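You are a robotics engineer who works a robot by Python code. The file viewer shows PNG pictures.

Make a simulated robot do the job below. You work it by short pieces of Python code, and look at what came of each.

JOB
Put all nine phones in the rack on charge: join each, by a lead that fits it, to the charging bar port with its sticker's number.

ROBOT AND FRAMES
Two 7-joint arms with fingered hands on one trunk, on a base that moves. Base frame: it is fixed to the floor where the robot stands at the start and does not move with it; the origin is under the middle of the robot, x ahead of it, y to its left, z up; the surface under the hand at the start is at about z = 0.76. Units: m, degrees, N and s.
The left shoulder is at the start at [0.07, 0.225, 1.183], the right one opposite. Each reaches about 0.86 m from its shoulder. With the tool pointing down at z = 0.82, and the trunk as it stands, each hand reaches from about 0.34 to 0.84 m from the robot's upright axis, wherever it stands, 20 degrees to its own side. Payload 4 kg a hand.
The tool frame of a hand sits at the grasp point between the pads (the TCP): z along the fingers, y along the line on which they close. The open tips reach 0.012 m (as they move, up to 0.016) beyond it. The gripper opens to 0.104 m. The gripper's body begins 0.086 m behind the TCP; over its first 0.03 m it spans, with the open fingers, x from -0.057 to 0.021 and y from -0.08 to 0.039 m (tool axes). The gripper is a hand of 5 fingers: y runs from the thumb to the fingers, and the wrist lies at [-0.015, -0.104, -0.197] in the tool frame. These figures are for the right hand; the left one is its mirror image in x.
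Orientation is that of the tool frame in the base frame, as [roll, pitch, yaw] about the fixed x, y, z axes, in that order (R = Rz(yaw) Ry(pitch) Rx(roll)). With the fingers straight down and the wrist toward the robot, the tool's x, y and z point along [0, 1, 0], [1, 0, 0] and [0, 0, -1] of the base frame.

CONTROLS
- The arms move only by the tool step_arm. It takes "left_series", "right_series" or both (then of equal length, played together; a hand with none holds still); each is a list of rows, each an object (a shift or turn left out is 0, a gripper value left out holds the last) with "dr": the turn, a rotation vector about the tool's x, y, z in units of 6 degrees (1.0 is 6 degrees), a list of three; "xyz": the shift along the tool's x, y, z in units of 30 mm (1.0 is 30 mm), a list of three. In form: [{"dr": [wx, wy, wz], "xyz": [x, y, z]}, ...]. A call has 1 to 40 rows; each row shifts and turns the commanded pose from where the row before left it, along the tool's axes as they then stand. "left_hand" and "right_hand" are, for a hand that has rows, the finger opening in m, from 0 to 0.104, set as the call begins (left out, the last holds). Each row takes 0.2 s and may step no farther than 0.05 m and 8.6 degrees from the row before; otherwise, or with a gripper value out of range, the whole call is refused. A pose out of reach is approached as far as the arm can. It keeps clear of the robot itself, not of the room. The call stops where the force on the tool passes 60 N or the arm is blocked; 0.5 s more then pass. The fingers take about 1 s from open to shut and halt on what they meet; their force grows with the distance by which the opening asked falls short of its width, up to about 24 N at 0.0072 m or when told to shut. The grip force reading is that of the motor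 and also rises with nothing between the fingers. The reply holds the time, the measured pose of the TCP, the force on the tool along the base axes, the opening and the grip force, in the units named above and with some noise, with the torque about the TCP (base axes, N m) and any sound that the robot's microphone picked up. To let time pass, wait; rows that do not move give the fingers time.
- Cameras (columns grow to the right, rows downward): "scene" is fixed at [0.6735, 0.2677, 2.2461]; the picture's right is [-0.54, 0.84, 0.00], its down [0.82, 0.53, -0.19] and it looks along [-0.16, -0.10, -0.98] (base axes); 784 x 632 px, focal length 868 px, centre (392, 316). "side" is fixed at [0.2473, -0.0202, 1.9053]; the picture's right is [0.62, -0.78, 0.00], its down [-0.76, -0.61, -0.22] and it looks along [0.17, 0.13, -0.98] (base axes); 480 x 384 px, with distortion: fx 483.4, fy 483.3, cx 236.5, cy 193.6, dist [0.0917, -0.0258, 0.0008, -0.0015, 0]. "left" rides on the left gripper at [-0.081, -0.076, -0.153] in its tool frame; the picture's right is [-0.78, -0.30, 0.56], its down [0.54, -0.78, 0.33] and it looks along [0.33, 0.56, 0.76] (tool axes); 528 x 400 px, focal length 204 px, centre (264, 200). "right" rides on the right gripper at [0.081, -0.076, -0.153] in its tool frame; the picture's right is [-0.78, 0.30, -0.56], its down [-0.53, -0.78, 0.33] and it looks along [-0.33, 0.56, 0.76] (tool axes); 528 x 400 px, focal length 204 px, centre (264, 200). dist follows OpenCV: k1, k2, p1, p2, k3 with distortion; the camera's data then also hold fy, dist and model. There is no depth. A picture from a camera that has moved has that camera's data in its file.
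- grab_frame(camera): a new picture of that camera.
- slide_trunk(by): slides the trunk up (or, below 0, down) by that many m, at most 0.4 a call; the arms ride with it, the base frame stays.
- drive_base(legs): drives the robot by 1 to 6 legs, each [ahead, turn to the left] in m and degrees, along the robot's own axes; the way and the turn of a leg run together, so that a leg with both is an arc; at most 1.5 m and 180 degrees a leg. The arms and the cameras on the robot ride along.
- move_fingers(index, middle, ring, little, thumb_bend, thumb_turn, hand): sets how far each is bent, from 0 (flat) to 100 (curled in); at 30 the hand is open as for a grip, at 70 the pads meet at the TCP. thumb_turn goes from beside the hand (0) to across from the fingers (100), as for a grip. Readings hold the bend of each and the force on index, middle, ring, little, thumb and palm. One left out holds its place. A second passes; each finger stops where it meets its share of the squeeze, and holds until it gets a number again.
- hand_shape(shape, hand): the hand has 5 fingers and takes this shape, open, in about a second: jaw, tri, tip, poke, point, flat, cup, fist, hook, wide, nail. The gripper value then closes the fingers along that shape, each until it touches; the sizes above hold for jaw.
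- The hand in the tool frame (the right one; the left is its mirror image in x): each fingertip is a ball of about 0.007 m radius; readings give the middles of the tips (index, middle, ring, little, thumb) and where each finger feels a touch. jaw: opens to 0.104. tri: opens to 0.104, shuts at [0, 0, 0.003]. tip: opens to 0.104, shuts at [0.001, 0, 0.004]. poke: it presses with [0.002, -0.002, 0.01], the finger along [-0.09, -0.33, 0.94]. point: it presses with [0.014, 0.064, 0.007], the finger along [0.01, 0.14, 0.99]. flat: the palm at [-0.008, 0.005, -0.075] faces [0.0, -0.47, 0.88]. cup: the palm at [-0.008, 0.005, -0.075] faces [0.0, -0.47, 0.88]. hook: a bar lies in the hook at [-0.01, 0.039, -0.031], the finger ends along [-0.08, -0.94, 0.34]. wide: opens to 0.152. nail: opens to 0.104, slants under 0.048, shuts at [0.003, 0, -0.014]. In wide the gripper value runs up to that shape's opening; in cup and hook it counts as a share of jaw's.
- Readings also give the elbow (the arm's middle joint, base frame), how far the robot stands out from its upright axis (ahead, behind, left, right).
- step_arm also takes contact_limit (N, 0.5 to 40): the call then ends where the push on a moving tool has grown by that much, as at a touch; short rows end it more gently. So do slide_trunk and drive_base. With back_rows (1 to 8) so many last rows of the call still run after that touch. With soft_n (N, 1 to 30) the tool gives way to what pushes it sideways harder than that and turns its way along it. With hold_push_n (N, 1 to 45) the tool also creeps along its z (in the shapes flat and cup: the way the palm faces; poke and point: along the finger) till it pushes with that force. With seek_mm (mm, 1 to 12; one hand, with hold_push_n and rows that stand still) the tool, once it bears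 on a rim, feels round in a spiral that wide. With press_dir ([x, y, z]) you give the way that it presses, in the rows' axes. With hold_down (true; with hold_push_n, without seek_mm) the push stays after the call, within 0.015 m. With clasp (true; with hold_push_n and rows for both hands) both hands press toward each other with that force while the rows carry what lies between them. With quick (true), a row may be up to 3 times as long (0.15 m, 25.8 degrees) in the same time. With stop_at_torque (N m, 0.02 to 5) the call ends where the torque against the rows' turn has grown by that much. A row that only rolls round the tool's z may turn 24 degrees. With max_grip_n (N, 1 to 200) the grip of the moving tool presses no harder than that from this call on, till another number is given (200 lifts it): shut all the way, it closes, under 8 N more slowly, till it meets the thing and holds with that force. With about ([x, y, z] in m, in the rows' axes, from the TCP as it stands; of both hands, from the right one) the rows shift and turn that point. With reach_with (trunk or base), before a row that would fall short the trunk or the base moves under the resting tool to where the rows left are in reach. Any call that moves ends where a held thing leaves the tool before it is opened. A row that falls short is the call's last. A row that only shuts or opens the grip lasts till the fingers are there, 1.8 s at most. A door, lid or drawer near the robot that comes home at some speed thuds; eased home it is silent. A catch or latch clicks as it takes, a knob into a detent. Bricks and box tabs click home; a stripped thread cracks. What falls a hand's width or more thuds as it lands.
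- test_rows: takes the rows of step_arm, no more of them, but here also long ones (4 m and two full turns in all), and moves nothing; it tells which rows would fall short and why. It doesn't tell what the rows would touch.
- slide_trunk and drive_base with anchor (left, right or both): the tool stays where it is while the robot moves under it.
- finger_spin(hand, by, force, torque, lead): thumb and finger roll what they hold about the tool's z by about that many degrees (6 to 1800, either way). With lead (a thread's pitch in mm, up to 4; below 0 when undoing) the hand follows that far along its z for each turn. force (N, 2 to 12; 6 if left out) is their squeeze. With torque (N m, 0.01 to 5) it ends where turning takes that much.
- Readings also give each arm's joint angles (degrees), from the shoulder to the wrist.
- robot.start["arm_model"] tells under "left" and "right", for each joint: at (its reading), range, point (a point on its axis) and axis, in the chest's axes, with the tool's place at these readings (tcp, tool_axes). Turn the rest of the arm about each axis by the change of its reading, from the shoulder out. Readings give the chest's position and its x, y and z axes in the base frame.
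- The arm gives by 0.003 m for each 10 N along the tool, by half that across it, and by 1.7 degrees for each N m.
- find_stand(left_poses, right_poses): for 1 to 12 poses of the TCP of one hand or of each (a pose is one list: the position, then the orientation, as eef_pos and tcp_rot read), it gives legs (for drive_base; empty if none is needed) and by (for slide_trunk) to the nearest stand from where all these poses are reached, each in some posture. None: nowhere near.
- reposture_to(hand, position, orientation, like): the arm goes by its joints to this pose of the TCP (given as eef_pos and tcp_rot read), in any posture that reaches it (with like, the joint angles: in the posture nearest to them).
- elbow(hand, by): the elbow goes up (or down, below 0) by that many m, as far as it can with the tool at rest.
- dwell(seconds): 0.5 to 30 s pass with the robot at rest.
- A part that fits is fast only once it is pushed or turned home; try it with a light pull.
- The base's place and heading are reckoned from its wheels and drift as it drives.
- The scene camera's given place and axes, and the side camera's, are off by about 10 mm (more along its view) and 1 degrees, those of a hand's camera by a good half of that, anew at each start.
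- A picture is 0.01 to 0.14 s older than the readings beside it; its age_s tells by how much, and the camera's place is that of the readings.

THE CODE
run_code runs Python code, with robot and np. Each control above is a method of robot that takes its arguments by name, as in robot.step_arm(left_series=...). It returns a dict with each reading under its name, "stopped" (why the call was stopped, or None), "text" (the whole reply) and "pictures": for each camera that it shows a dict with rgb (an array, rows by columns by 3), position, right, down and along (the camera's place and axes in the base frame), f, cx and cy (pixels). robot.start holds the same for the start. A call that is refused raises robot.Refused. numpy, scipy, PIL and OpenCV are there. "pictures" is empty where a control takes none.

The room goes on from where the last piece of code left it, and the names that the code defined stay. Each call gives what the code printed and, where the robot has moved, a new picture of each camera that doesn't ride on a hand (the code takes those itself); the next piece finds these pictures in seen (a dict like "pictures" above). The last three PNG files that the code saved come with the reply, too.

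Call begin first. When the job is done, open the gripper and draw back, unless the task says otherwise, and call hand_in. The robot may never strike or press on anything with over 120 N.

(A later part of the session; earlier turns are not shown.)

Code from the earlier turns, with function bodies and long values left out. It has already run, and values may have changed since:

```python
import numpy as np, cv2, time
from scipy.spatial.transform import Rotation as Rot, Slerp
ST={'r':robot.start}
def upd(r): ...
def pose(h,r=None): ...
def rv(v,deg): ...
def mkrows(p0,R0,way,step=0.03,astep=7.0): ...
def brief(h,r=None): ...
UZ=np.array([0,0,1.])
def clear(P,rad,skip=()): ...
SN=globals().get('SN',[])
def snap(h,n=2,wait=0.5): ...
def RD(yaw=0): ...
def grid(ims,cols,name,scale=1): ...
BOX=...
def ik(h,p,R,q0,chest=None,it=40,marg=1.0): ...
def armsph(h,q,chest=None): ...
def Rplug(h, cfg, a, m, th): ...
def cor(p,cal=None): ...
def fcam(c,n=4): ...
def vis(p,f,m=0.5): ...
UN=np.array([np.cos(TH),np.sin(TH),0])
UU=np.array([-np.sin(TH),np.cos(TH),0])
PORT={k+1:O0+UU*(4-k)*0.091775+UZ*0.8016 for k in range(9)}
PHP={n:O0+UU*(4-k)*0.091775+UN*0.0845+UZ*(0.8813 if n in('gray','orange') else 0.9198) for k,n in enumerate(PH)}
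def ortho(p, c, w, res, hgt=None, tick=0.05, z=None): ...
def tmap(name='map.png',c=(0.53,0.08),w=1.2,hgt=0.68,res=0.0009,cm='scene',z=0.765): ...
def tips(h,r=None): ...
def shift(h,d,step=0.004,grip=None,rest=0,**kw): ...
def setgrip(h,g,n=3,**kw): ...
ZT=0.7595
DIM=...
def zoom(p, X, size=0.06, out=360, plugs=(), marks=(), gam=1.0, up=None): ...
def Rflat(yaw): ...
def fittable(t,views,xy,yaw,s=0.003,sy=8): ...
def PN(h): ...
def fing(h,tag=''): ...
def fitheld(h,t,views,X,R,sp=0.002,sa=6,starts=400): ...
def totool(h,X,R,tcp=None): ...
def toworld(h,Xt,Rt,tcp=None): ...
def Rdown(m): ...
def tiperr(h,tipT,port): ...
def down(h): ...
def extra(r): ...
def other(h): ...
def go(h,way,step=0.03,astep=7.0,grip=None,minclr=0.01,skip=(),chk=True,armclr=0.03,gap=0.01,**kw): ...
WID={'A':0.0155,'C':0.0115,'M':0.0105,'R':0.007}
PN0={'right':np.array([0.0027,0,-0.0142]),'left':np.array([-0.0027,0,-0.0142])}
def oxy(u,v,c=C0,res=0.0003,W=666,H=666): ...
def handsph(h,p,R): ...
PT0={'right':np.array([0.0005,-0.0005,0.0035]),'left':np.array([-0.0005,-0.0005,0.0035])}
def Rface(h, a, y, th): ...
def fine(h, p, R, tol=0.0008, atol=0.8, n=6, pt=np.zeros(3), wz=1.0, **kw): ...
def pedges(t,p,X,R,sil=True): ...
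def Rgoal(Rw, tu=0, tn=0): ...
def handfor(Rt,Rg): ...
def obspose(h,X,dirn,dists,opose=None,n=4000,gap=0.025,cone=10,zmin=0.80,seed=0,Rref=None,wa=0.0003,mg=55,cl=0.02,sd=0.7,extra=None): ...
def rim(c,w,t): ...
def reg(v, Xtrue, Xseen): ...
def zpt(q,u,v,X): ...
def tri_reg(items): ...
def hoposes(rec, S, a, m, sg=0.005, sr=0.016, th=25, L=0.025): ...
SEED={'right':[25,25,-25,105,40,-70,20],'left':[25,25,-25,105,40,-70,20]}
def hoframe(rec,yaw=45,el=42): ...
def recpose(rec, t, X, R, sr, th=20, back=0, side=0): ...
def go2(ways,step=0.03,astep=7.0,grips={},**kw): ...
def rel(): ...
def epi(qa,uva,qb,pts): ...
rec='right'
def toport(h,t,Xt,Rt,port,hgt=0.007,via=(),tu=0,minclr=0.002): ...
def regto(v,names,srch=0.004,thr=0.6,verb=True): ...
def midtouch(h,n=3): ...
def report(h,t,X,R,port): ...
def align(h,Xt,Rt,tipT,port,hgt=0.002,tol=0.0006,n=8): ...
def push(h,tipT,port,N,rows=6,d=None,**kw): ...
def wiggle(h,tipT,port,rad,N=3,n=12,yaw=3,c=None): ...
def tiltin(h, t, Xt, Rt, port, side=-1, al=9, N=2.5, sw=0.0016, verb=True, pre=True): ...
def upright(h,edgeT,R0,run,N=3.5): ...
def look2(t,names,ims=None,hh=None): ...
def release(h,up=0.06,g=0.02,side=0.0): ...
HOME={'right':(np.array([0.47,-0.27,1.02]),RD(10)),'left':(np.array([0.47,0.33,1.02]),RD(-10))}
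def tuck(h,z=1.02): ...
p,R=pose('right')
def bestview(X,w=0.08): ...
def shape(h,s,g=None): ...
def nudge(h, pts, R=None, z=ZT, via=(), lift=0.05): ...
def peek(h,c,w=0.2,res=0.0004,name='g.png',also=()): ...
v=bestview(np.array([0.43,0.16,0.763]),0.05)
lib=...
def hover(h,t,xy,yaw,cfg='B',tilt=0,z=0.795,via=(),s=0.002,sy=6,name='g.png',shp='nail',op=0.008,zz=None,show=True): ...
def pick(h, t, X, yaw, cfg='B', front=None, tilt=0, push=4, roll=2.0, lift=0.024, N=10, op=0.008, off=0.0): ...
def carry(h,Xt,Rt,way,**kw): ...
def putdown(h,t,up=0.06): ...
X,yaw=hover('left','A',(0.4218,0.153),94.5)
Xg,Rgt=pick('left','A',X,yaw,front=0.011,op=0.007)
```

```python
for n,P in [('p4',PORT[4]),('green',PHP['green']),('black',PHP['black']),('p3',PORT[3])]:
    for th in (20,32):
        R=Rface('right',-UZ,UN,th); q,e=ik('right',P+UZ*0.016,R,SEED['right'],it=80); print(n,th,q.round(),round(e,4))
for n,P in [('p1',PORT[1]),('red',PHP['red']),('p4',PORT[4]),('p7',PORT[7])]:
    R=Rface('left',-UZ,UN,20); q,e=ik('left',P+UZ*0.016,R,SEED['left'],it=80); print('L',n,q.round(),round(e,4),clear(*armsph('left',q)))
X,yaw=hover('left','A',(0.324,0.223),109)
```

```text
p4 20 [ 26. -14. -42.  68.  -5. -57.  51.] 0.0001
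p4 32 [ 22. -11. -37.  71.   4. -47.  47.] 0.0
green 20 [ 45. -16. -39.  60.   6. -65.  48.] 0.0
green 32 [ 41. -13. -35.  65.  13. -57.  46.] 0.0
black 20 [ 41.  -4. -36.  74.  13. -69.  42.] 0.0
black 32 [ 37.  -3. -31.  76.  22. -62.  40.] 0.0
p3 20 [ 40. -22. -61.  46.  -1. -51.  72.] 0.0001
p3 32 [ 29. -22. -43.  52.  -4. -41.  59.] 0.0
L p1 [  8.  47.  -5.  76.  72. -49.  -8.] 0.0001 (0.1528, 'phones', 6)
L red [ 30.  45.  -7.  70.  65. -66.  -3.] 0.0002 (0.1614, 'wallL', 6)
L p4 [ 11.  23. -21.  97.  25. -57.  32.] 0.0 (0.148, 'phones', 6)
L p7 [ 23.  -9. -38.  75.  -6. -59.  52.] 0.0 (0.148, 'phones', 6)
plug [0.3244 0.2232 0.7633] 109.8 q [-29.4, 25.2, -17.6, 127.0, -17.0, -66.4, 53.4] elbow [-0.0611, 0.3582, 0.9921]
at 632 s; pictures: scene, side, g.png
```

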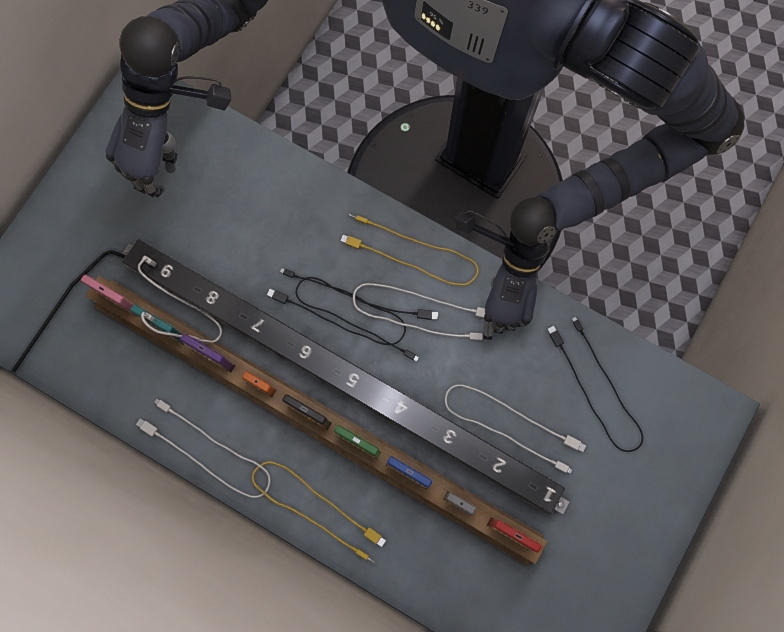

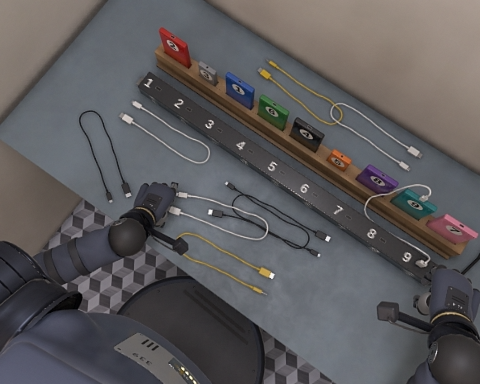

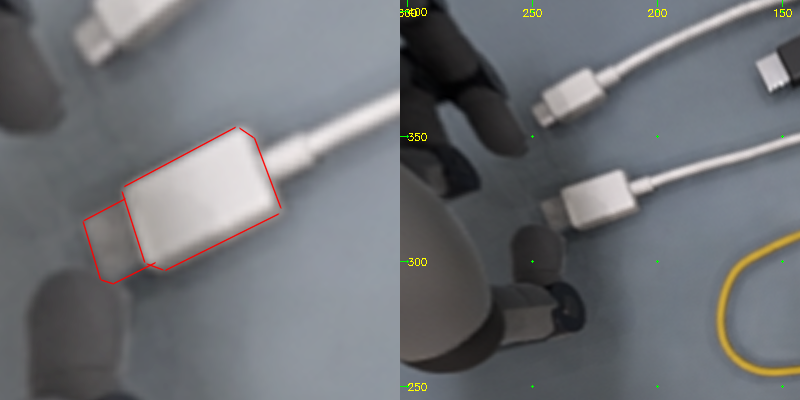

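```python
lib=r'''
J=globals().get('J',{})
SG={'A':0.007,'C':0.006,'M':0.0055,'R':0.0055}; SR={'A':0.016,'C':0.0145,'M':0.0132,'R':0.0135}
def present(g,t,Xg,Rgt,XH,via=(),yaw=45,el=42,th=20):
    rec=other(g); RH=hoframe(rec,yaw,el); XH=np.array(XH,float); Rg=RH@Rgt.T; pg=XH-Rg@Xg
    J.update(g=g,rec=rec,t=t,Xg=Xg,Rgt=Rgt,th=th)
    p,R=pose(g)
    go2({g:[(p+UZ*0.04,R)]+list(via)+[(pg,Rg)],rec:[recpose(rec,t,XH,RH,SR[t],th,0.09,0.08),recpose(rec,t,XH,RH,SR[t],th,0.04,0.045)]},step=0.025,astep=7,grips={rec:0.024})
    return station()
def station():
    g,rec,t=J['g'],J['rec'],J['t']
    vl=cor(snap(g,2)); vr=cor(snap(rec,2,0)); fing(g); X0,R0=toworld(g,J['Xg'],J['Rgt'])
    X1,R1=fitheld(g,t,[vl,vr],X0,R0,0.001,4,starts=400); print('fit shift',(R0.T@(X1-X0)*1000).round(1),np.degrees(Rot.from_matrix(R0.T@R1).as_rotvec()).round(1))
    J.update(X=X1,R=R1,vl=vl,vr=vr,X0=X0,R0=R0); grid([zoom(v,X0,0.07,450,[(t,X1,R1)],gam=0.55 if t=='M' else 0.7) for v in (vl,vr)],2,'g.png')
def give(g,t,X,yaw,XH,roll=2,N=10,op=0.008,off=0,**kw):
    rec=other(g); shape(rec,'tip',0.024)
    Xg,Rgt=pick(g,t,X,yaw,front=SG[t],roll=roll,N=N,op=op,off=off)
    present(g,t,Xg,Rgt,XH,**kw)
def take(side=0.012,bw=0.0005,bm=-0.001):
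    g,rec,t,X1,R1,th=[J[k] for k in ('g','rec','t','X','R','th')]
    def rp(b,s): p,R=recpose(rec,t,X1,R1,SR[t],th,b,s-bw); return p+R1[:,2]*bm,R
    go(rec,[rp(0.032,side*2),rp(0.014,side),rp(0,0)],gap=None,step=0.008,armclr=None,grip=0.024)
    p,R=rp(0,0); e=fine(rec,p,R,0.0009,1.5,n=6); q=pose(rec)[0]; print('receiver off (a,w,m)',(R1.T@(q-p)*1000).round(1))
    v0=cor(snap(rec,1,0)); v1=cor(snap(g,1,0))
    ims=[zoom(v,X1,0.06,350,[(t,X1,R1)],gam=0.6) for v in (v1,v0)]
    r=setgrip(rec,0.0,5,max_grip_n=10); fing(rec,'shut')
    Xt,Rt=totool(rec,X1,R1); ok=min(r[rec+'_finger forces'][0],r[rec+'_finger forces'][4])>4 and np.linalg.norm(np.subtract(*np.array(r[rec+'_fingertips'])[[0,4]]))>0.0125
    if not ok: grid(ims,2,'g.png'); raise RuntimeError('receiver has no grip')
    r=setgrip(g,0.036,4); p,R=pose(g); s=1 if g=='left' else -1
    go(g,[(p+R1[:,0]*0.03+R1[:,2]*0.02,R),(p+R1[:,0]*0.02+R1[:,2]*0.06+[0,s*0.06,0],R)],gap=None,step=0.015,minclr=0.003)
    mt=midtouch(rec,2); Xt=Xt+Rt[:,2]*(Rt[:,2]@(mt-Xt)); J.update(Xt=Xt,Rt=Rt)
    X0,R0=toworld(rec,Xt,Rt); ims+=[zoom(cor(snap(c,2,0)),X0,0.06,350,[(t,X0,R0)],gam=0.6) for c in (g,rec)]; grid(ims,4,'g0.png')
    print('centre-pinch (a,w,m)',(Rt.T@(Xt-PN(rec))*1000).round(1))
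'''
open('lib30.py','w').write(lib); exec(lib)
give('left','A',X,yaw,(0.47,0.03,0.94),roll=4.5)
```

```text
down: along 1.0 across 0.1 tip heights [9.6 7.5] [0.0, 0.0, 0.1, 0.1, 4.6, 0.0]
shut: heights [7.3 8.6] 0.0111 [9.9, 0.0, 0.0, 0.0, 10.7, 0.0] None
lift None 0.0104 [9.6, 0.0, 0.1, 0.1, 9.7, 0.0]
 t 645.0 gap 0.0109 ff [9.4, 0.1, 0.0, 0.0, 9.4, 0.0] F [-0.2, 0.5, -1.2] tips [-0.0033, 0.0115, -0.0131] [-0.0037, -0.0143, -0.0153] touch [[-0.0008, 0.0065, -0.0103], None, None, None, [-0.0003, -0.0084, -0.0107]] pos [0.4715, 0.0297, 0.9276] stop None []
fit shift [-0.9  0.4 -0.9] [-0.9  0.1 -1.6]
at 646 s; pictures: scene, side, g.png
```

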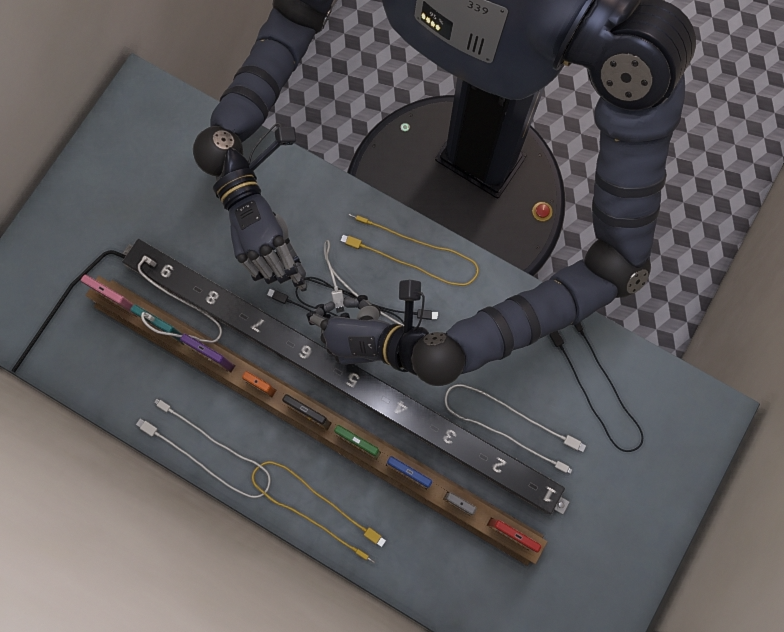

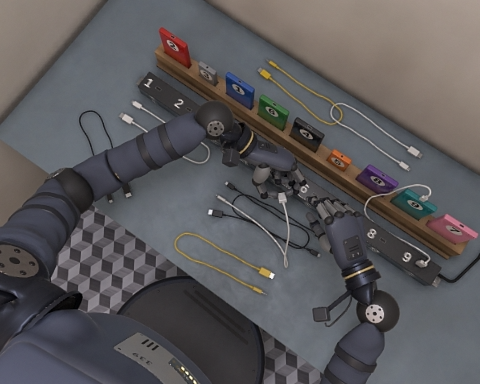

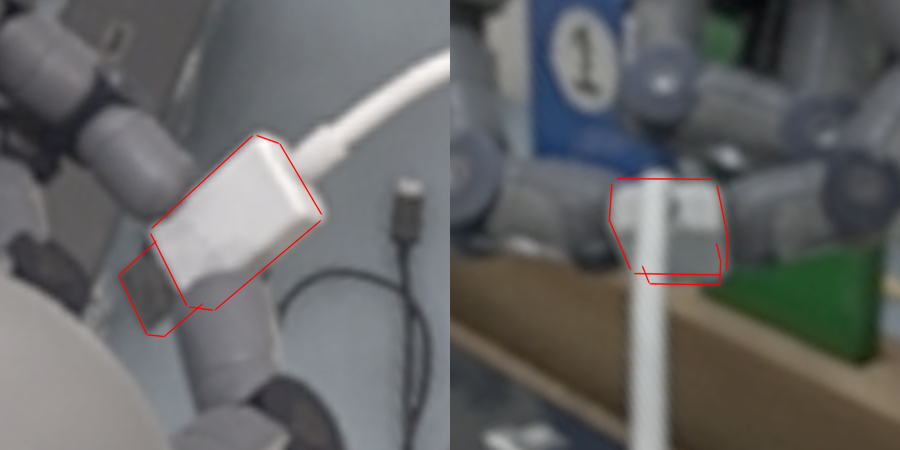

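```python
lib=r'''
def portinfo(k):
    return (PORT[k],['d%d'%k]) if isinstance(k,int) else (PHP[k],['t'+k])
def observer(o,port,D=(0.17,0.2,0.23,0.27),dirn=None,seed=0,zmin=0.80):
    s=1 if o=='left' else -1; dirn=[-1,s*0.75,0.38] if dirn is None else dirn
    Rr=Rplug(o,'A',-UZ,rv(UZ,-s*20)@-UN,70)
    BOX['cab']=([0.04,-0.45,0.7],[0.11,0.45,0.965])
    try:
        for k in range(4):
            res=obspose(o,port+UZ*0.012,dirn,D,zmin=zmin,Rref=Rr,gap=0.045,cone=7,cl=0.012,seed=seed+k,wa=0.0005,sd=0.55,n=2500)
            if res is None: continue
            p,R,d=res
            for way in ([(p+[-0.05,s*0.08,0.04],R),(p,R)],[(pose(o)[0]+[0,s*0.05,0.05],pose(o)[1]),(p+[-0.03,s*0.14,0.08],R),(p,R)]):
                try: go(o,way,step=0.025,minclr=0.0,skip=('cab',),grip=0.01 if ST['r'][o+'_shape']!='poke' else None); J['obs']=res; return res
                except RuntimeError as e: print('obs:',str(e)[:150])
    finally: del BOX['cab']
    raise RuntimeError('no observer pose')
def views(n=3):
    rec=J['rec']; upd(robot.dwell(seconds=0.5)); return [regto(cor(snap(c,n,0)),J['names']) for c in (other(rec),rec)]
def showport(W,X,R,name='g.png',size=0.05,out=550,gam=0.6):
    t=J['t']; port=J['port']; rm=rim(port,DIM[t][1][1]+0.0025,DIM[t][1][2]+0.0025)
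    Z=[zoom(w,port+UZ*0.016,size,out,[(t,X,R)],rm,gam=gam) for w in W]
    if name: grid(Z,len(Z),name)
    J['Z']=Z; return Z
def refit(W=None,dX=(0,0,0),dR=None,sp=0.0009,sa=3.5,out=550):
    rec,t=J['rec'],J['t']; W=W or views(); J['W']=W; X0,R0=toworld(rec,J['Xt'],J['Rt']); X0=X0+UN*dX[0]+UU*dX[1]+UZ*dX[2]
    if dR is not None: R0=dR@R0
    X1,R1=fitheld(rec,t,W,X0,R0,sp,sa,starts=900)
    J['Xt'],J['Rt'],J['tipT']=report(rec,t,X1,R1,J['port']); r=ST['r']; print('tips',r[rec+'_fingertips'][0],r[rec+'_fingertips'][4],r[rec+'_finger forces'][0])
    showport(W,X1,R1,out=out,gam=0.5 if t=='M' else 0.6)
def aim(k,via=(),hgt=0.005,**kw):
    rec,t=J['rec'],J['t']; port,names=portinfo(k); J.update(port=port,names=names,k=k)
    toport(rec,t,J['Xt'],J['Rt'],port,hgt,via); print('elbow',ST['r'][rec+'_elbow'])
    observer(other(rec),port,**kw); refit()
'''
open('lib31.py','w').write(lib); exec(lib)
take()
aim(6)
```

```text
receiver off (a,w,m) [-0.6 -0.2 -0.7]
shut t 652.4 gap 0.0064 ff [7.9, 0.1, 0.0, 0.0, 8.4, 0.1] F [-0.2, -0.2, -0.4] tips [0.0002, 0.0099, 0.0027] [0.0, -0.0076, 0.0034] touch [[0.0012, 0.005, 0.003], None, None, None, [0.0006, -0.0028, 0.0029]] pos [0.4653, 0.0253, 0.9453] stop None []
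t 657.0 touch-ball idx [ 0.2 -4.4  0.3] th [-0.1  4.6 -0.4] centres apart 17.5 mid touch [0.2 1.2 3. ] N 8.2
centre-pinch (a,w,m) [4.4 0.1 0.1]
elbow [0.2022, -0.2858, 0.968]
  reg d6 0.95 [ 0.7 -0.   1.8]
  reg d6 0.95 [0.1 1.5 0.1]
tilt n -0.9 u 3.6 yaw 0.0 tip err [-0.9  1.7  5.4] centre-pinch (a,w,m) [4.1 0.2 0.1]
tips [0.0002, 0.0099, 0.0027] [0.0, -0.0076, 0.0034] 8.2
at 666 s; pictures: scene, side, g0.png, g.png
```

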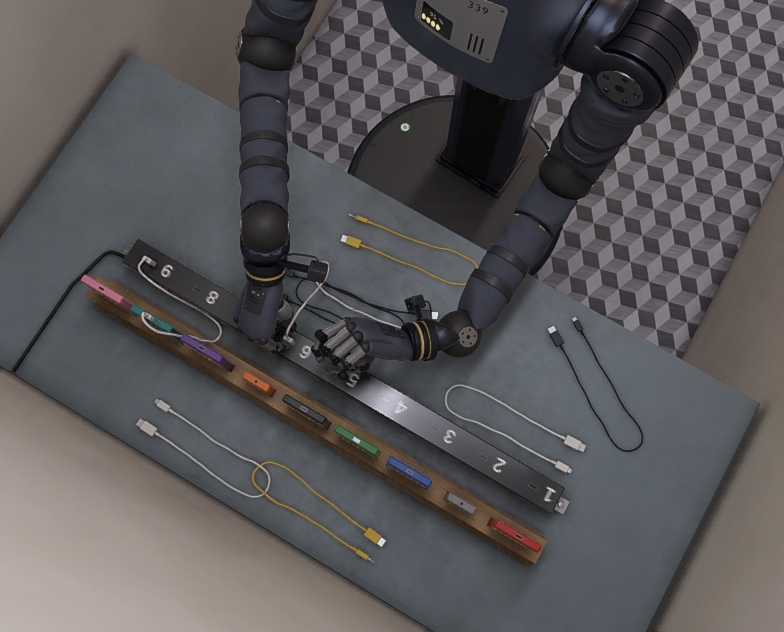

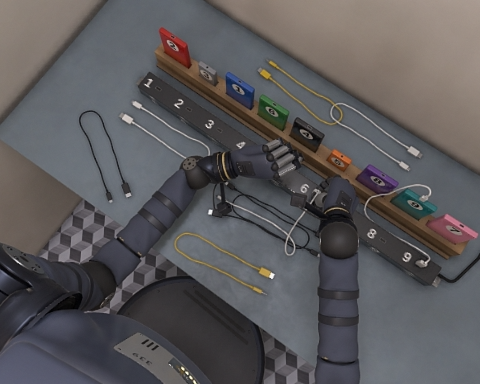

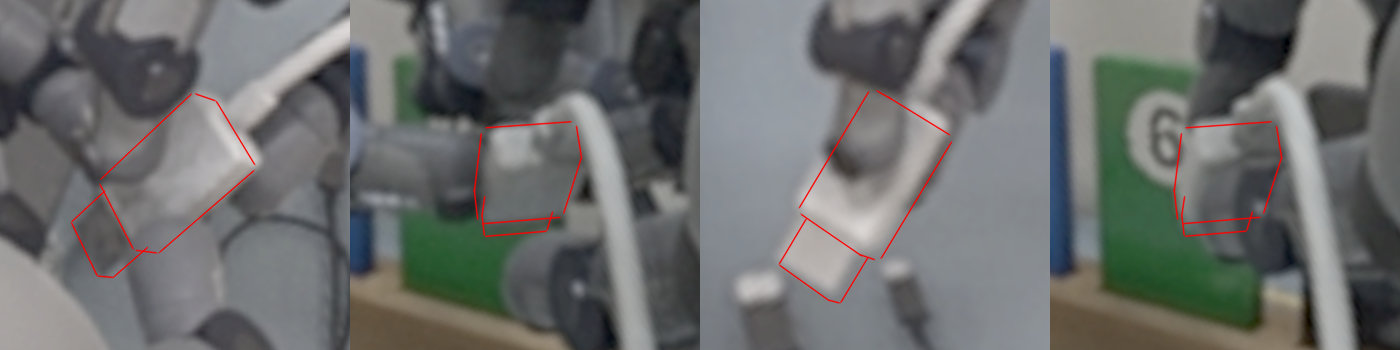

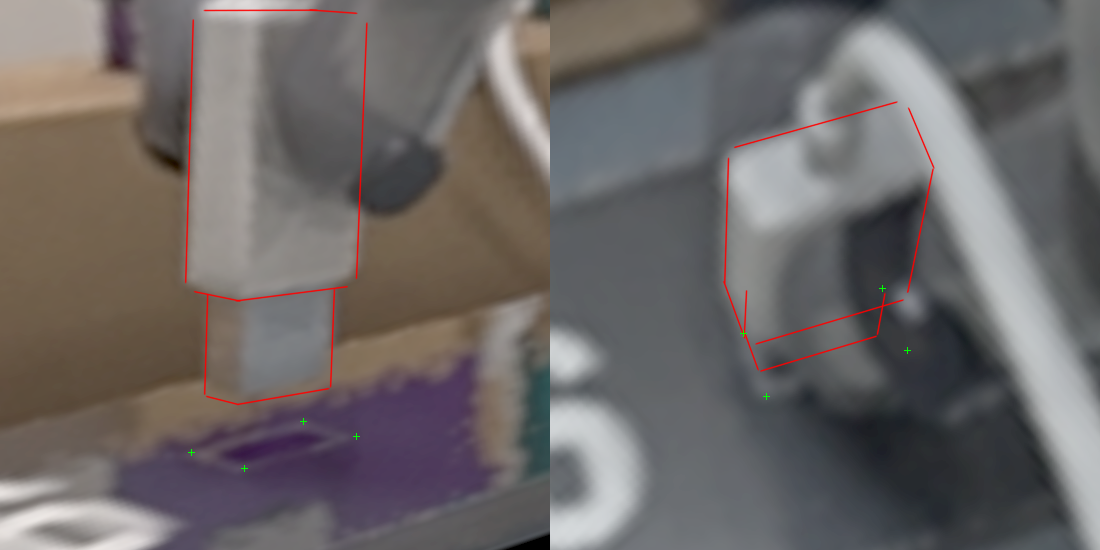

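```python
lib=r'''
def look(out=400,size=0.05):
    rec,t=J['rec'],J['t']; W=[regto(cor(snap(c,2,0)),J['names'],verb=False) for c in (other(rec),rec)]; J['W']=W
    return showport(W,*toworld(rec,J['Xt'],J['Rt']),name=None,out=out,size=size,gam=0.5 if t=='M' else 0.6)
def enter(al=9,over=3,G=13,sw=0.0016):
    rec,t,port=J['rec'],J['t'],J['port']; side=-1 if rec=='right' else 1; J['side']=side
    setgrip(rec,0.0,1,max_grip_n=G)
    edgeT,R0,run=tiltin(rec,t,J['Xt'],J['Rt'],port,side,al,sw=sw); J.update(edgeT=edgeT,run=run,R0u=R0); ims=look()
    upright(rec,edgeT,rv(UN,side*over)@R0,run,4.0)
    r=push(rec,J['tipT'],port,6,5); J['ims']=ims+look(); grid(J['ims'],4,'g.png')
    return tiperr(rec,J['tipT'],port)[2]
def home(Ns=(11,16,20),Gs=(18,24,26)):
    rec=J['rec']; ok=False
    for N,G in zip(Ns,Gs):
        r=push(rec,J['tipT'],J['port'],N,6,max_grip_n=G)
        if r.get('heard') and 'snap' in str(r['heard']): ok=True; break
        if r['stopped']: break
    if not r['stopped']: push(rec,J['tipT'],J['port'],2,4)
    grid(look(500),2,'g1.png'); print('SNAPPED' if ok else 'no snap'); return ok
'''
open('lib32.py','w').write(lib); exec(lib)
d=enter()
if d<-2.3: ok=home()
```

```text
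edge [ 1.2 -3.7  2.4]
push 2.5 err [-0.9 -4.1 -3.4] F(n,u,z) [-0.1 -0.   0.5] ff [12.2, 0.0, 0.0, 0.1, 12.6, 0.0] heard None 
sweep edge [ 0.4 -7.2 -3.4] tip [ 0.4 -1.3 -2.4] F [0.1 0.7 1.8] None 
upright edge [ 1.  -5.3 -2.3] tip [ 1.   0.7 -2.6] F [-0.7 -0.6  4.9] None 
push 6 err [ 0.9  0.8 -2.8] F(n,u,z) [-0.5 -0.6  5.7] ff [12.8, 0.0, 0.0, 0.0, 13.4, 0.0] heard None 
push 11 err [ 1.7  0.7 -3. ] F(n,u,z) [-0.7 -1.4  9.8] ff [18.0, 0.1, 0.0, 0.0, 19.9, 0.0] heard None 
push 16 err [ 1.9  0.8 -3.4] F(n,u,z) [-1.3 -1.6 14.6] ff [23.5, 0.0, 0.0, 0.0, 26.1, 0.0] heard None 
push 20 err [ 2.3  1.2 -3.8] F(n,u,z) [-1.7 -2.3 18.6] ff [24.0, 0.0, 0.0, 0.1, 28.1, 0.0] heard None 
push 2 err [ 1.   0.2 -2. ] F(n,u,z) [-0.4 -0.4  8.8] ff [22.4, 0.1, 0.0, 0.1, 22.4, 0.1] heard None 
no snap
at 686 s; pictures: scene, side, g.png, g1.png
```

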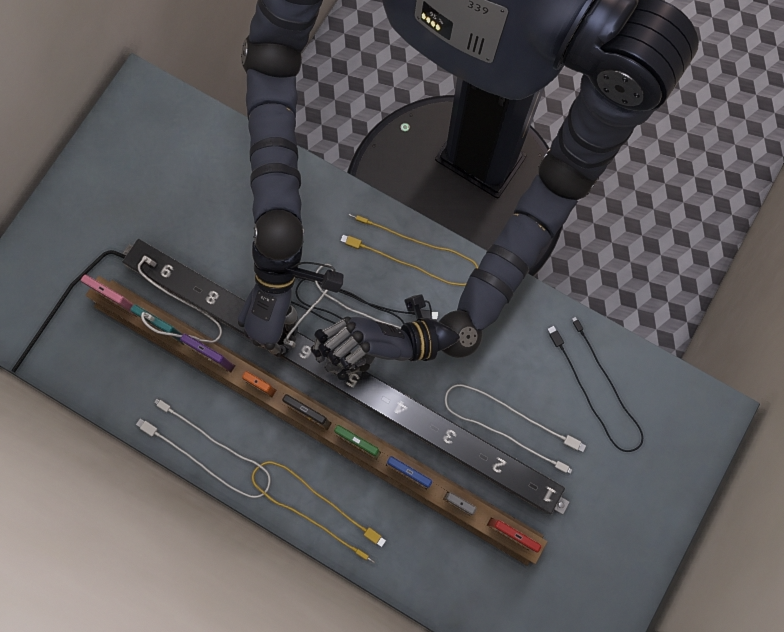

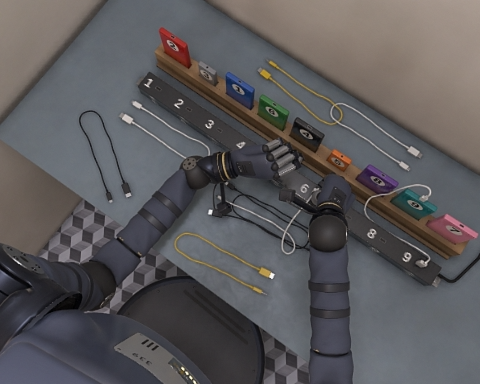

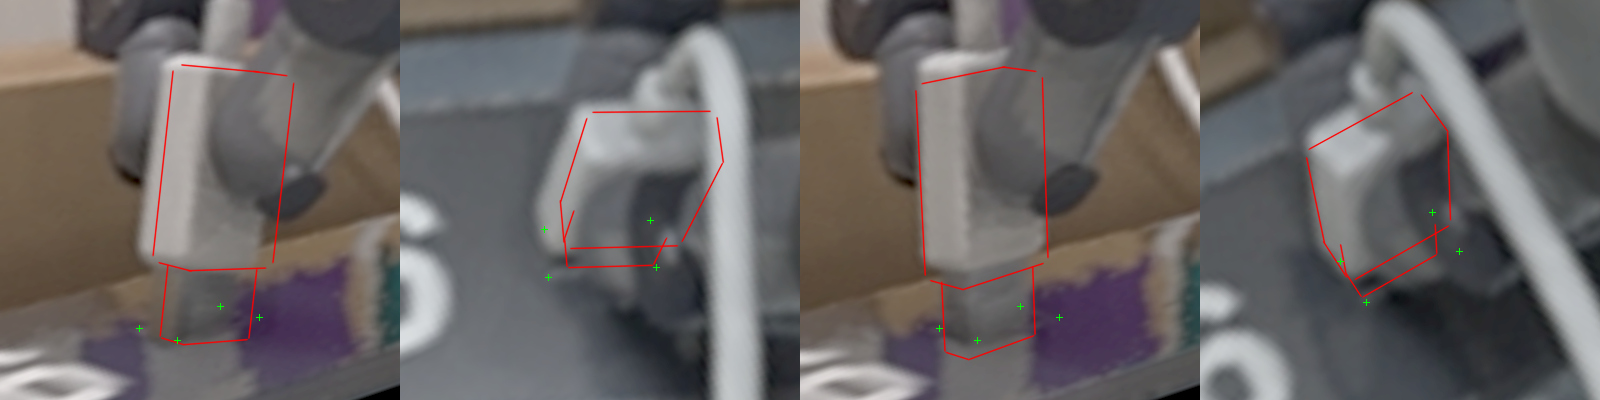

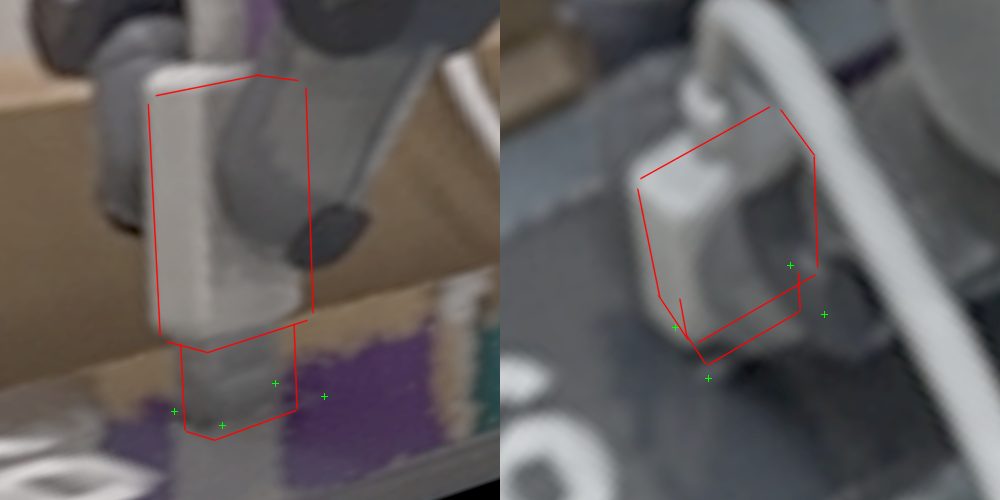

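```python
rec=J['rec']; shift(rec,UZ*0.006,0.002,grip=0.0,max_grip_n=16)
refit(out=400); ims=list(J['Z'])
RI=align(rec,J['Xt'],J['Rt'],J['tipT'],J['port'],0.0015)
t0=ST['r']['time_s']
r=setgrip(rec,0.0,3,hold_push_n=8,seek_mm=3,press_dir=down(rec),max_grip_n=18); print(extra(r),r['time_s']-t0,tiperr(rec,J['tipT'],J['port']),r[rec+'_ft_force'])
grid(ims+look(),4,'g.png')
```

```text
reg d6 0.95 [0.7 0.  1.9]
  reg d6 0.95 [0.2 0.8 0. ]
tilt n -0.8 u -1.3 yaw 3.5 tip err [-0.2  1.7  3.2] centre-pinch (a,w,m) [ 3.1  0.4 -0.6]
tips [0.0014, 0.0106, 0.004] [-0.0008, -0.0068, 0.0018] 15.0
aligned [ 0.1 -0.1  1.8]
{'stopped': None, "right joints allow a turn about the tool's z of": [40.0, -150.0], 'the right tool went since the first touch': [-0.0004, 0.0005, -0.0003]} 17.299999999999955 [-0.1  0.8 -2.8] [-0.6, 0.7, 8.3]
at 709 s; pictures: scene, side, g.png
```

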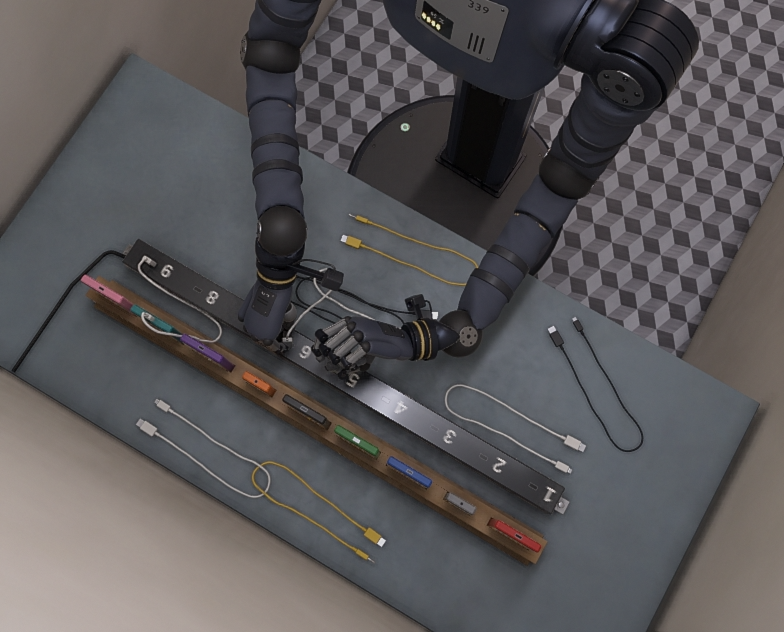

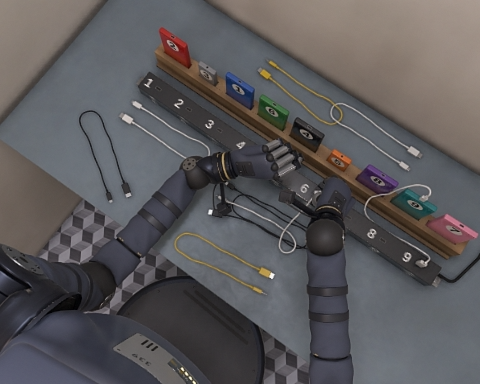

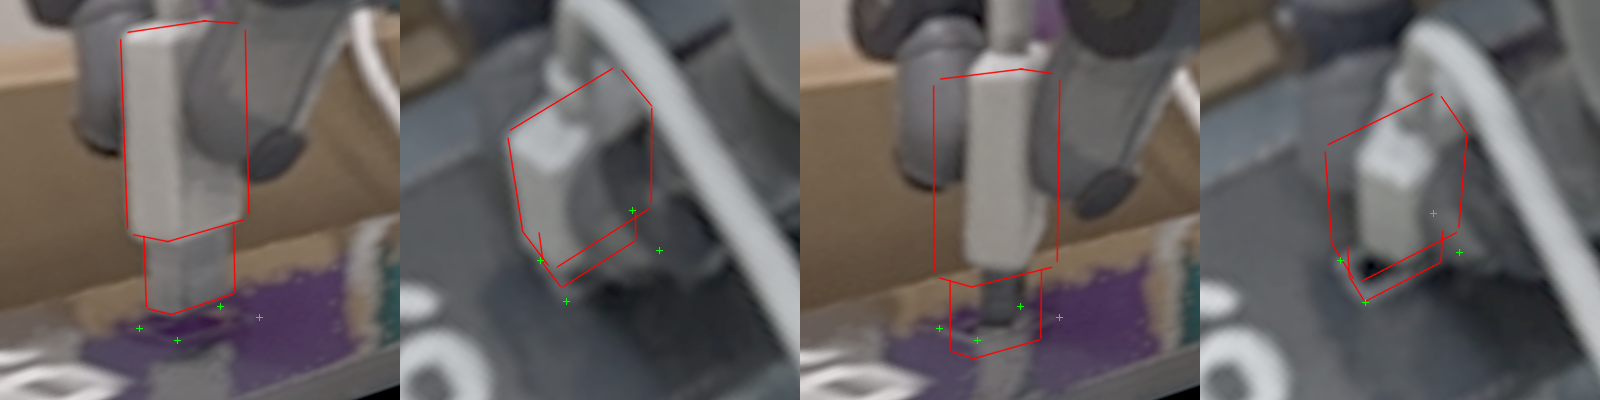

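```python
fing(rec)
shift(rec,UZ*0.007,0.002,grip=0.0,max_grip_n=10); fing(rec)
for N in (6,4):
    setgrip(rec,0.0,8,max_grip_n=N); fing(rec,str(N))
grid(look(500),2,'g.png')
```

```text
t 709.0 gap 0.0036 ff [17.5, 0.0, 0.0, 0.0, 17.9, 0.1] F [-0.6, 0.7, 8.3] tips [0.0039, 0.009, 0.0037] [-0.0064, -0.0046, 0.0012] touch [[0.0001, 0.006, 0.0028], None, None, None, [-0.003, -0.0007, 0.0019]] pos [0.5522, -0.0179, 0.8266] stop None []
 t 710.3 gap 0.0019 ff [10.7, 0.0, 0.1, 0.0, 10.7, 0.0] F [-0.7, -0.1, -0.1] tips [0.0013, 0.0091, 0.0033] [-0.0053, -0.0066, 0.0022] touch [[-0.0009, 0.0055, 0.0046], None, None, None, [-0.0031, -0.0021, 0.0027]] pos [0.5529, -0.0188, 0.8299] stop None []
6 t 712.1 gap 0.0021 ff [7.4, 0.1, 0.1, 0.0, 7.5, 0.1] F [0.3, -0.4, 0.3] tips [0.0013, 0.0091, 0.0033] [-0.0025, -0.0082, 0.0027] touch [[-0.0001, 0.0044, 0.0045], None, None, None, [-0.0018, -0.0032, 0.0026]] pos [0.5529, -0.0188, 0.8299] stop None []
4 t 713.8 gap 0.0 ff [5.2, 0.1, 0.0, 0.1, 5.1, 0.1] F [0.0, 0.0, -0.2] tips [0.001, 0.0099, 0.0047] [-0.0025, -0.0082, 0.0027] touch [[0.0009, 0.0059, 0.0037], None, None, None, [-0.0025, -0.0014, 0.0028]] pos [0.5529, -0.0188, 0.8299] stop None []
at 714 s; pictures: scene, side, g.png
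```

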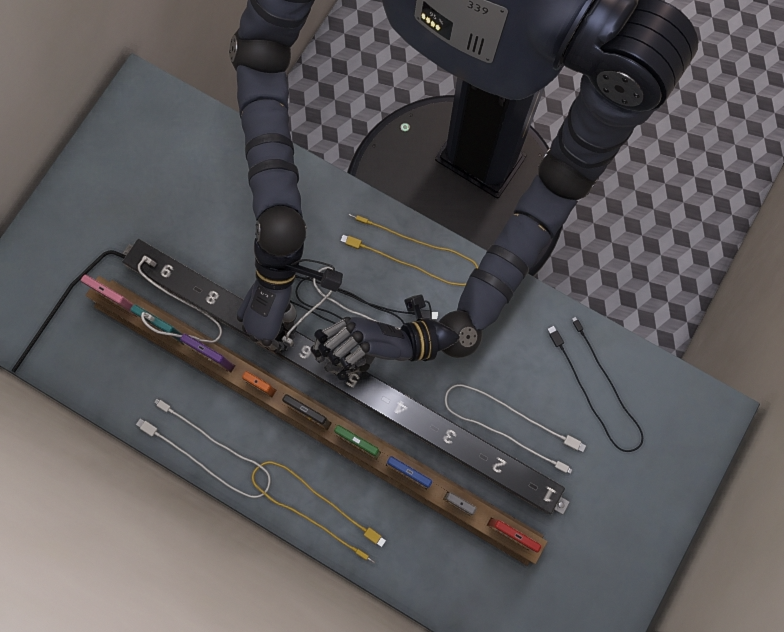

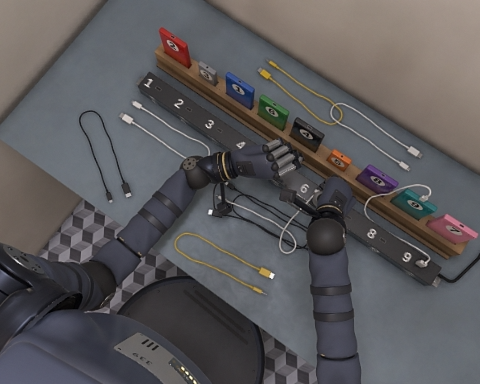

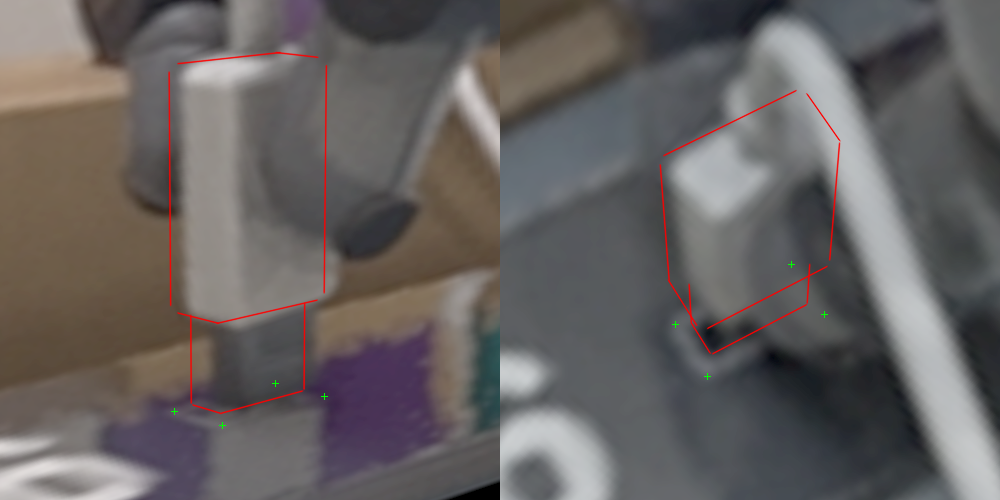

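```python
lib=r'''
def runrows(h,way,st,ast,N,rest=2):
    rows=mkrows(*pose(h),way,st,ast)
    while len(rows)>40-rest: st*=1.15; ast*=1.15; rows=mkrows(*pose(h),way,st,ast)
    r=upd(robot.step_arm(**{h+'_series':rows+[{}]*rest},hold_push_n=N,press_dir=down(h))); Fm=r.get(h+'_mean force',r[h+'_ft_force'])
    return r,np.round([np.dot(Fm,UN),np.dot(Fm,UU),Fm[2]],1)
def enter(al=8,G=8,N=2.2,sw=0.0013,ov=0.0028,side=None):
    h,t,port,Xt,Rt=J['rec'],J['t'],J['port'],J['Xt'],J['Rt']; side=side or (-1 if h=='right' else 1); J['side']=side
    setgrip(h,0.0,1,max_grip_n=G); W=DIM[t][1][1]; tipT=J['tipT']; R0=handfor(Rt,Rdown(UN*np.sign(Rt[1,2]))); Q=rv(UN,al)
    if (Q@UZ)@UU*side<0: Q=Q.T
    R1=Q@R0; edgeT=tipT+R0.T@(UU*side*W/2); E=port+UU*side*max(0,W/2-0.003); J.update(edgeT=edgeT,R0u=R0)
    p,R=pose(h); T0=p+R@tipT
    if T0[2]<port[2]+0.002: shift(h,UZ*(port[2]+0.004-T0[2]),0.002)
    go(h,(E+UZ*0.003-R1@edgeT,R1),step=0.003,astep=3,minclr=None,armclr=None,chk=False)
    fine(h,E+UZ*0.002,R1,0.0007,1.2,pt=edgeT,wz=0.25,n=6); print('edge',tiperr(h,edgeT,port))
    for i in range(3):
        r,Fm=runrows(h,[pose(h)],1,1,N,5)
        if Fm[2]>N*0.5 or tiperr(h,edgeT,port)[2]<-2: break
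    e0=tiperr(h,edgeT,port); print('touch',e0,Fm)
    p,R=pose(h); e=e0/1000; c=p-UN*e[0]; du=UU*(side*(W/2+ov)-e[1])
    r,Fm=runrows(h,[(c+UN*sw+du*0.1,R),(c-UN*sw+du*0.35,R),(c+UN*sw+du*0.65,R),(c-UN*sw*0.7+du*0.9,R),(c+du,R)],0.0006,3,N)
    print('slid edge',tiperr(h,edgeT,port),Fm); ims=look()
    r,Fm=runrows(h,[pose(h)],1,1,4.5,4); e1=tiperr(h,edgeT,port); print('4.5N edge',e1,Fm)
    # pinch over the port's middle, hand upright
    p,R=pose(h); z=(p+R@tipT)[2]; T=port+UU*side*0.0004; T[2]=z
    r,Fm=runrows(h,[(T-R0@tipT,R0)],0.0006,1.0,4.5); print('upright tip',tiperr(h,tipT,port),Fm)
    r=push(h,tipT,port,7,4,max_grip_n=10); J['ims']=ims+look(); grid(J['ims'],4,'g.png')
    return tiperr(h,tipT,port)[2]
'''
open('lib33.py','w').write(lib); exec(lib)
setgrip(rec,0.0,3,max_grip_n=7); shift(rec,UZ*0.002,0.002)
refit(dX=(0,-0.002,0),dR=rv(UZ,8),out=400); grid(J['Z'],2,'g0.png')
d=enter()
```

```text
reg d6 0.95 [0.6 0.1 1.3]
  reg d6 0.95 [0.1 0.7 0. ]
tilt n -1.4 u -1.3 yaw 5.7 tip err [-0.3 -1.8  2.6] centre-pinch (a,w,m) [ 2.5 -0.   0.5]
tips [0.0006, 0.0094, 0.0046] [-0.0018, -0.0082, 0.0029] 7.9
edge [-0.4 -2.9  3.4]
touch [-0.9 -2.9 -3. ] [-0.3 -0.1  0.1]
slid edge [-0.3 -7.9 -3.5] [-0.7  0.6  1.8]
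4.5N edge [-0.5 -7.9 -4.9] [-0.6  0.2  3. ]
upright tip [ 1.1 -0.7 -3.1] [-1.  -0.8  4.2]
push 7 err [ 1.8 -0.1 -4.8] F(n,u,z) [-1.4 -0.1  5.4] ff [11.9, 0.0, 0.1, 0.0, 13.6, 0.1] heard None
at 730 s; pictures: scene, side, g0.png, g.png
```

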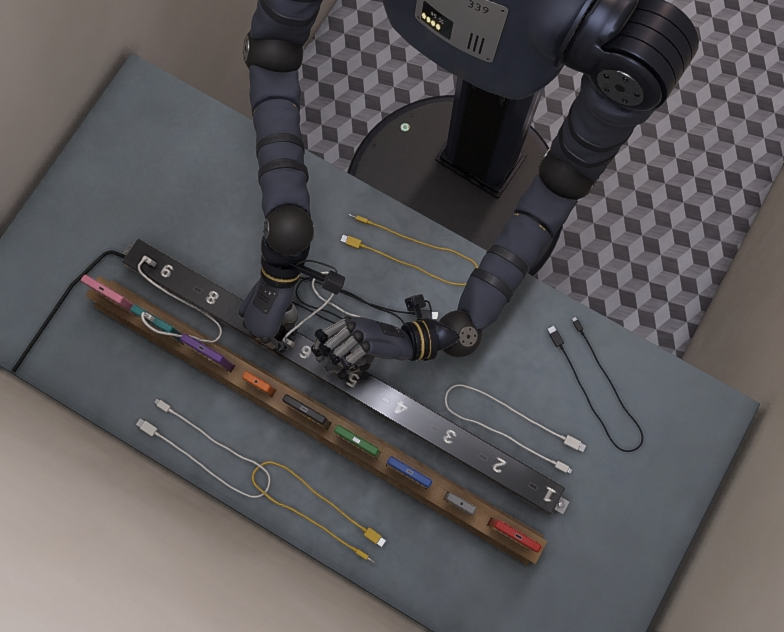

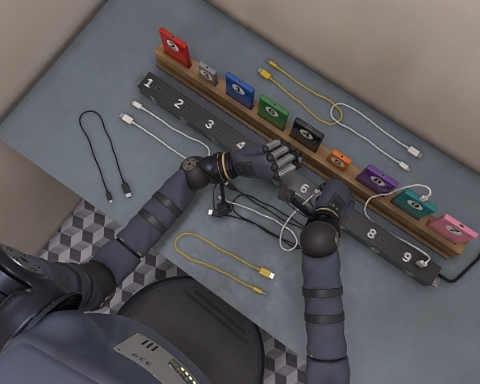

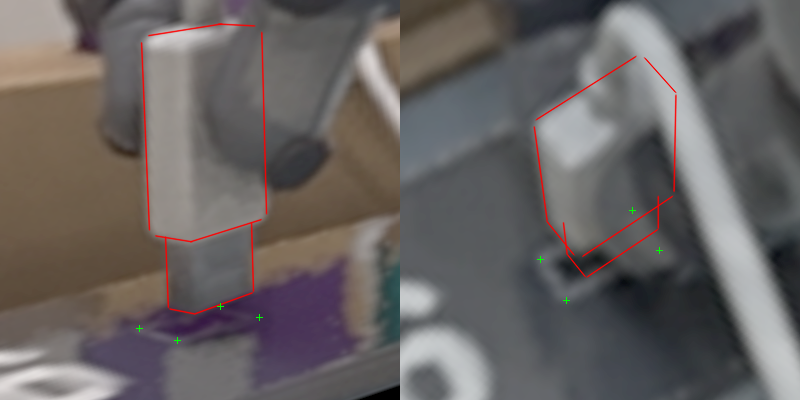

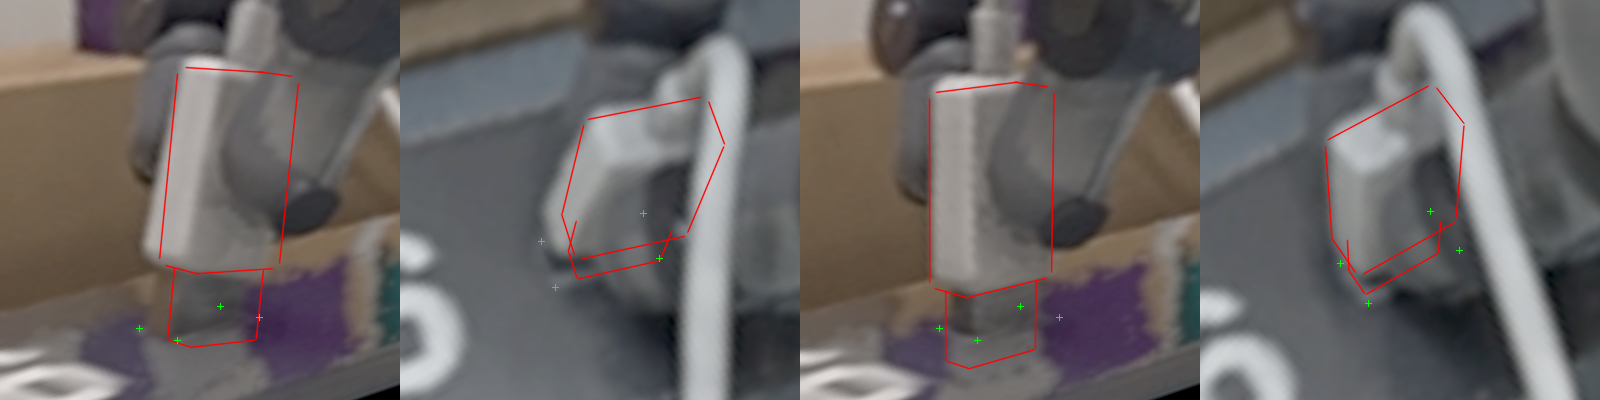

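```python
push(rec,J['tipT'],J['port'],6,2,d=-UN*0.001)
ok=home()
```

```text
push 6 err [ 1.5  0.1 -4.9] F(n,u,z) [-0.1 -0.7  5.9] ff [12.2, 0.0, 0.1, 0.0, 13.3, 0.0] heard None 
push 11 err [-0.2 -1.5 -5.5] F(n,u,z) [-1.7  0.1  9. ] ff [19.6, 0.0, 0.0, 0.1, 21.9, 0.0] heard None 
push 16 err [  0.5  -0.4 -10. ] F(n,u,z) [-2.3  0.5 11.9] ff [25.8, 0.0, 0.1, 0.0, 29.5, 0.0] heard snap 
push 2 err [  0.4  -0.2 -10.8] F(n,u,z) [-1.6  1.9  6.5] ff [24.9, 0.0, 0.0, 0.0, 26.4, 0.1] heard None 
SNAPPED
at 734 s; pictures: scene, side, g1.png
```

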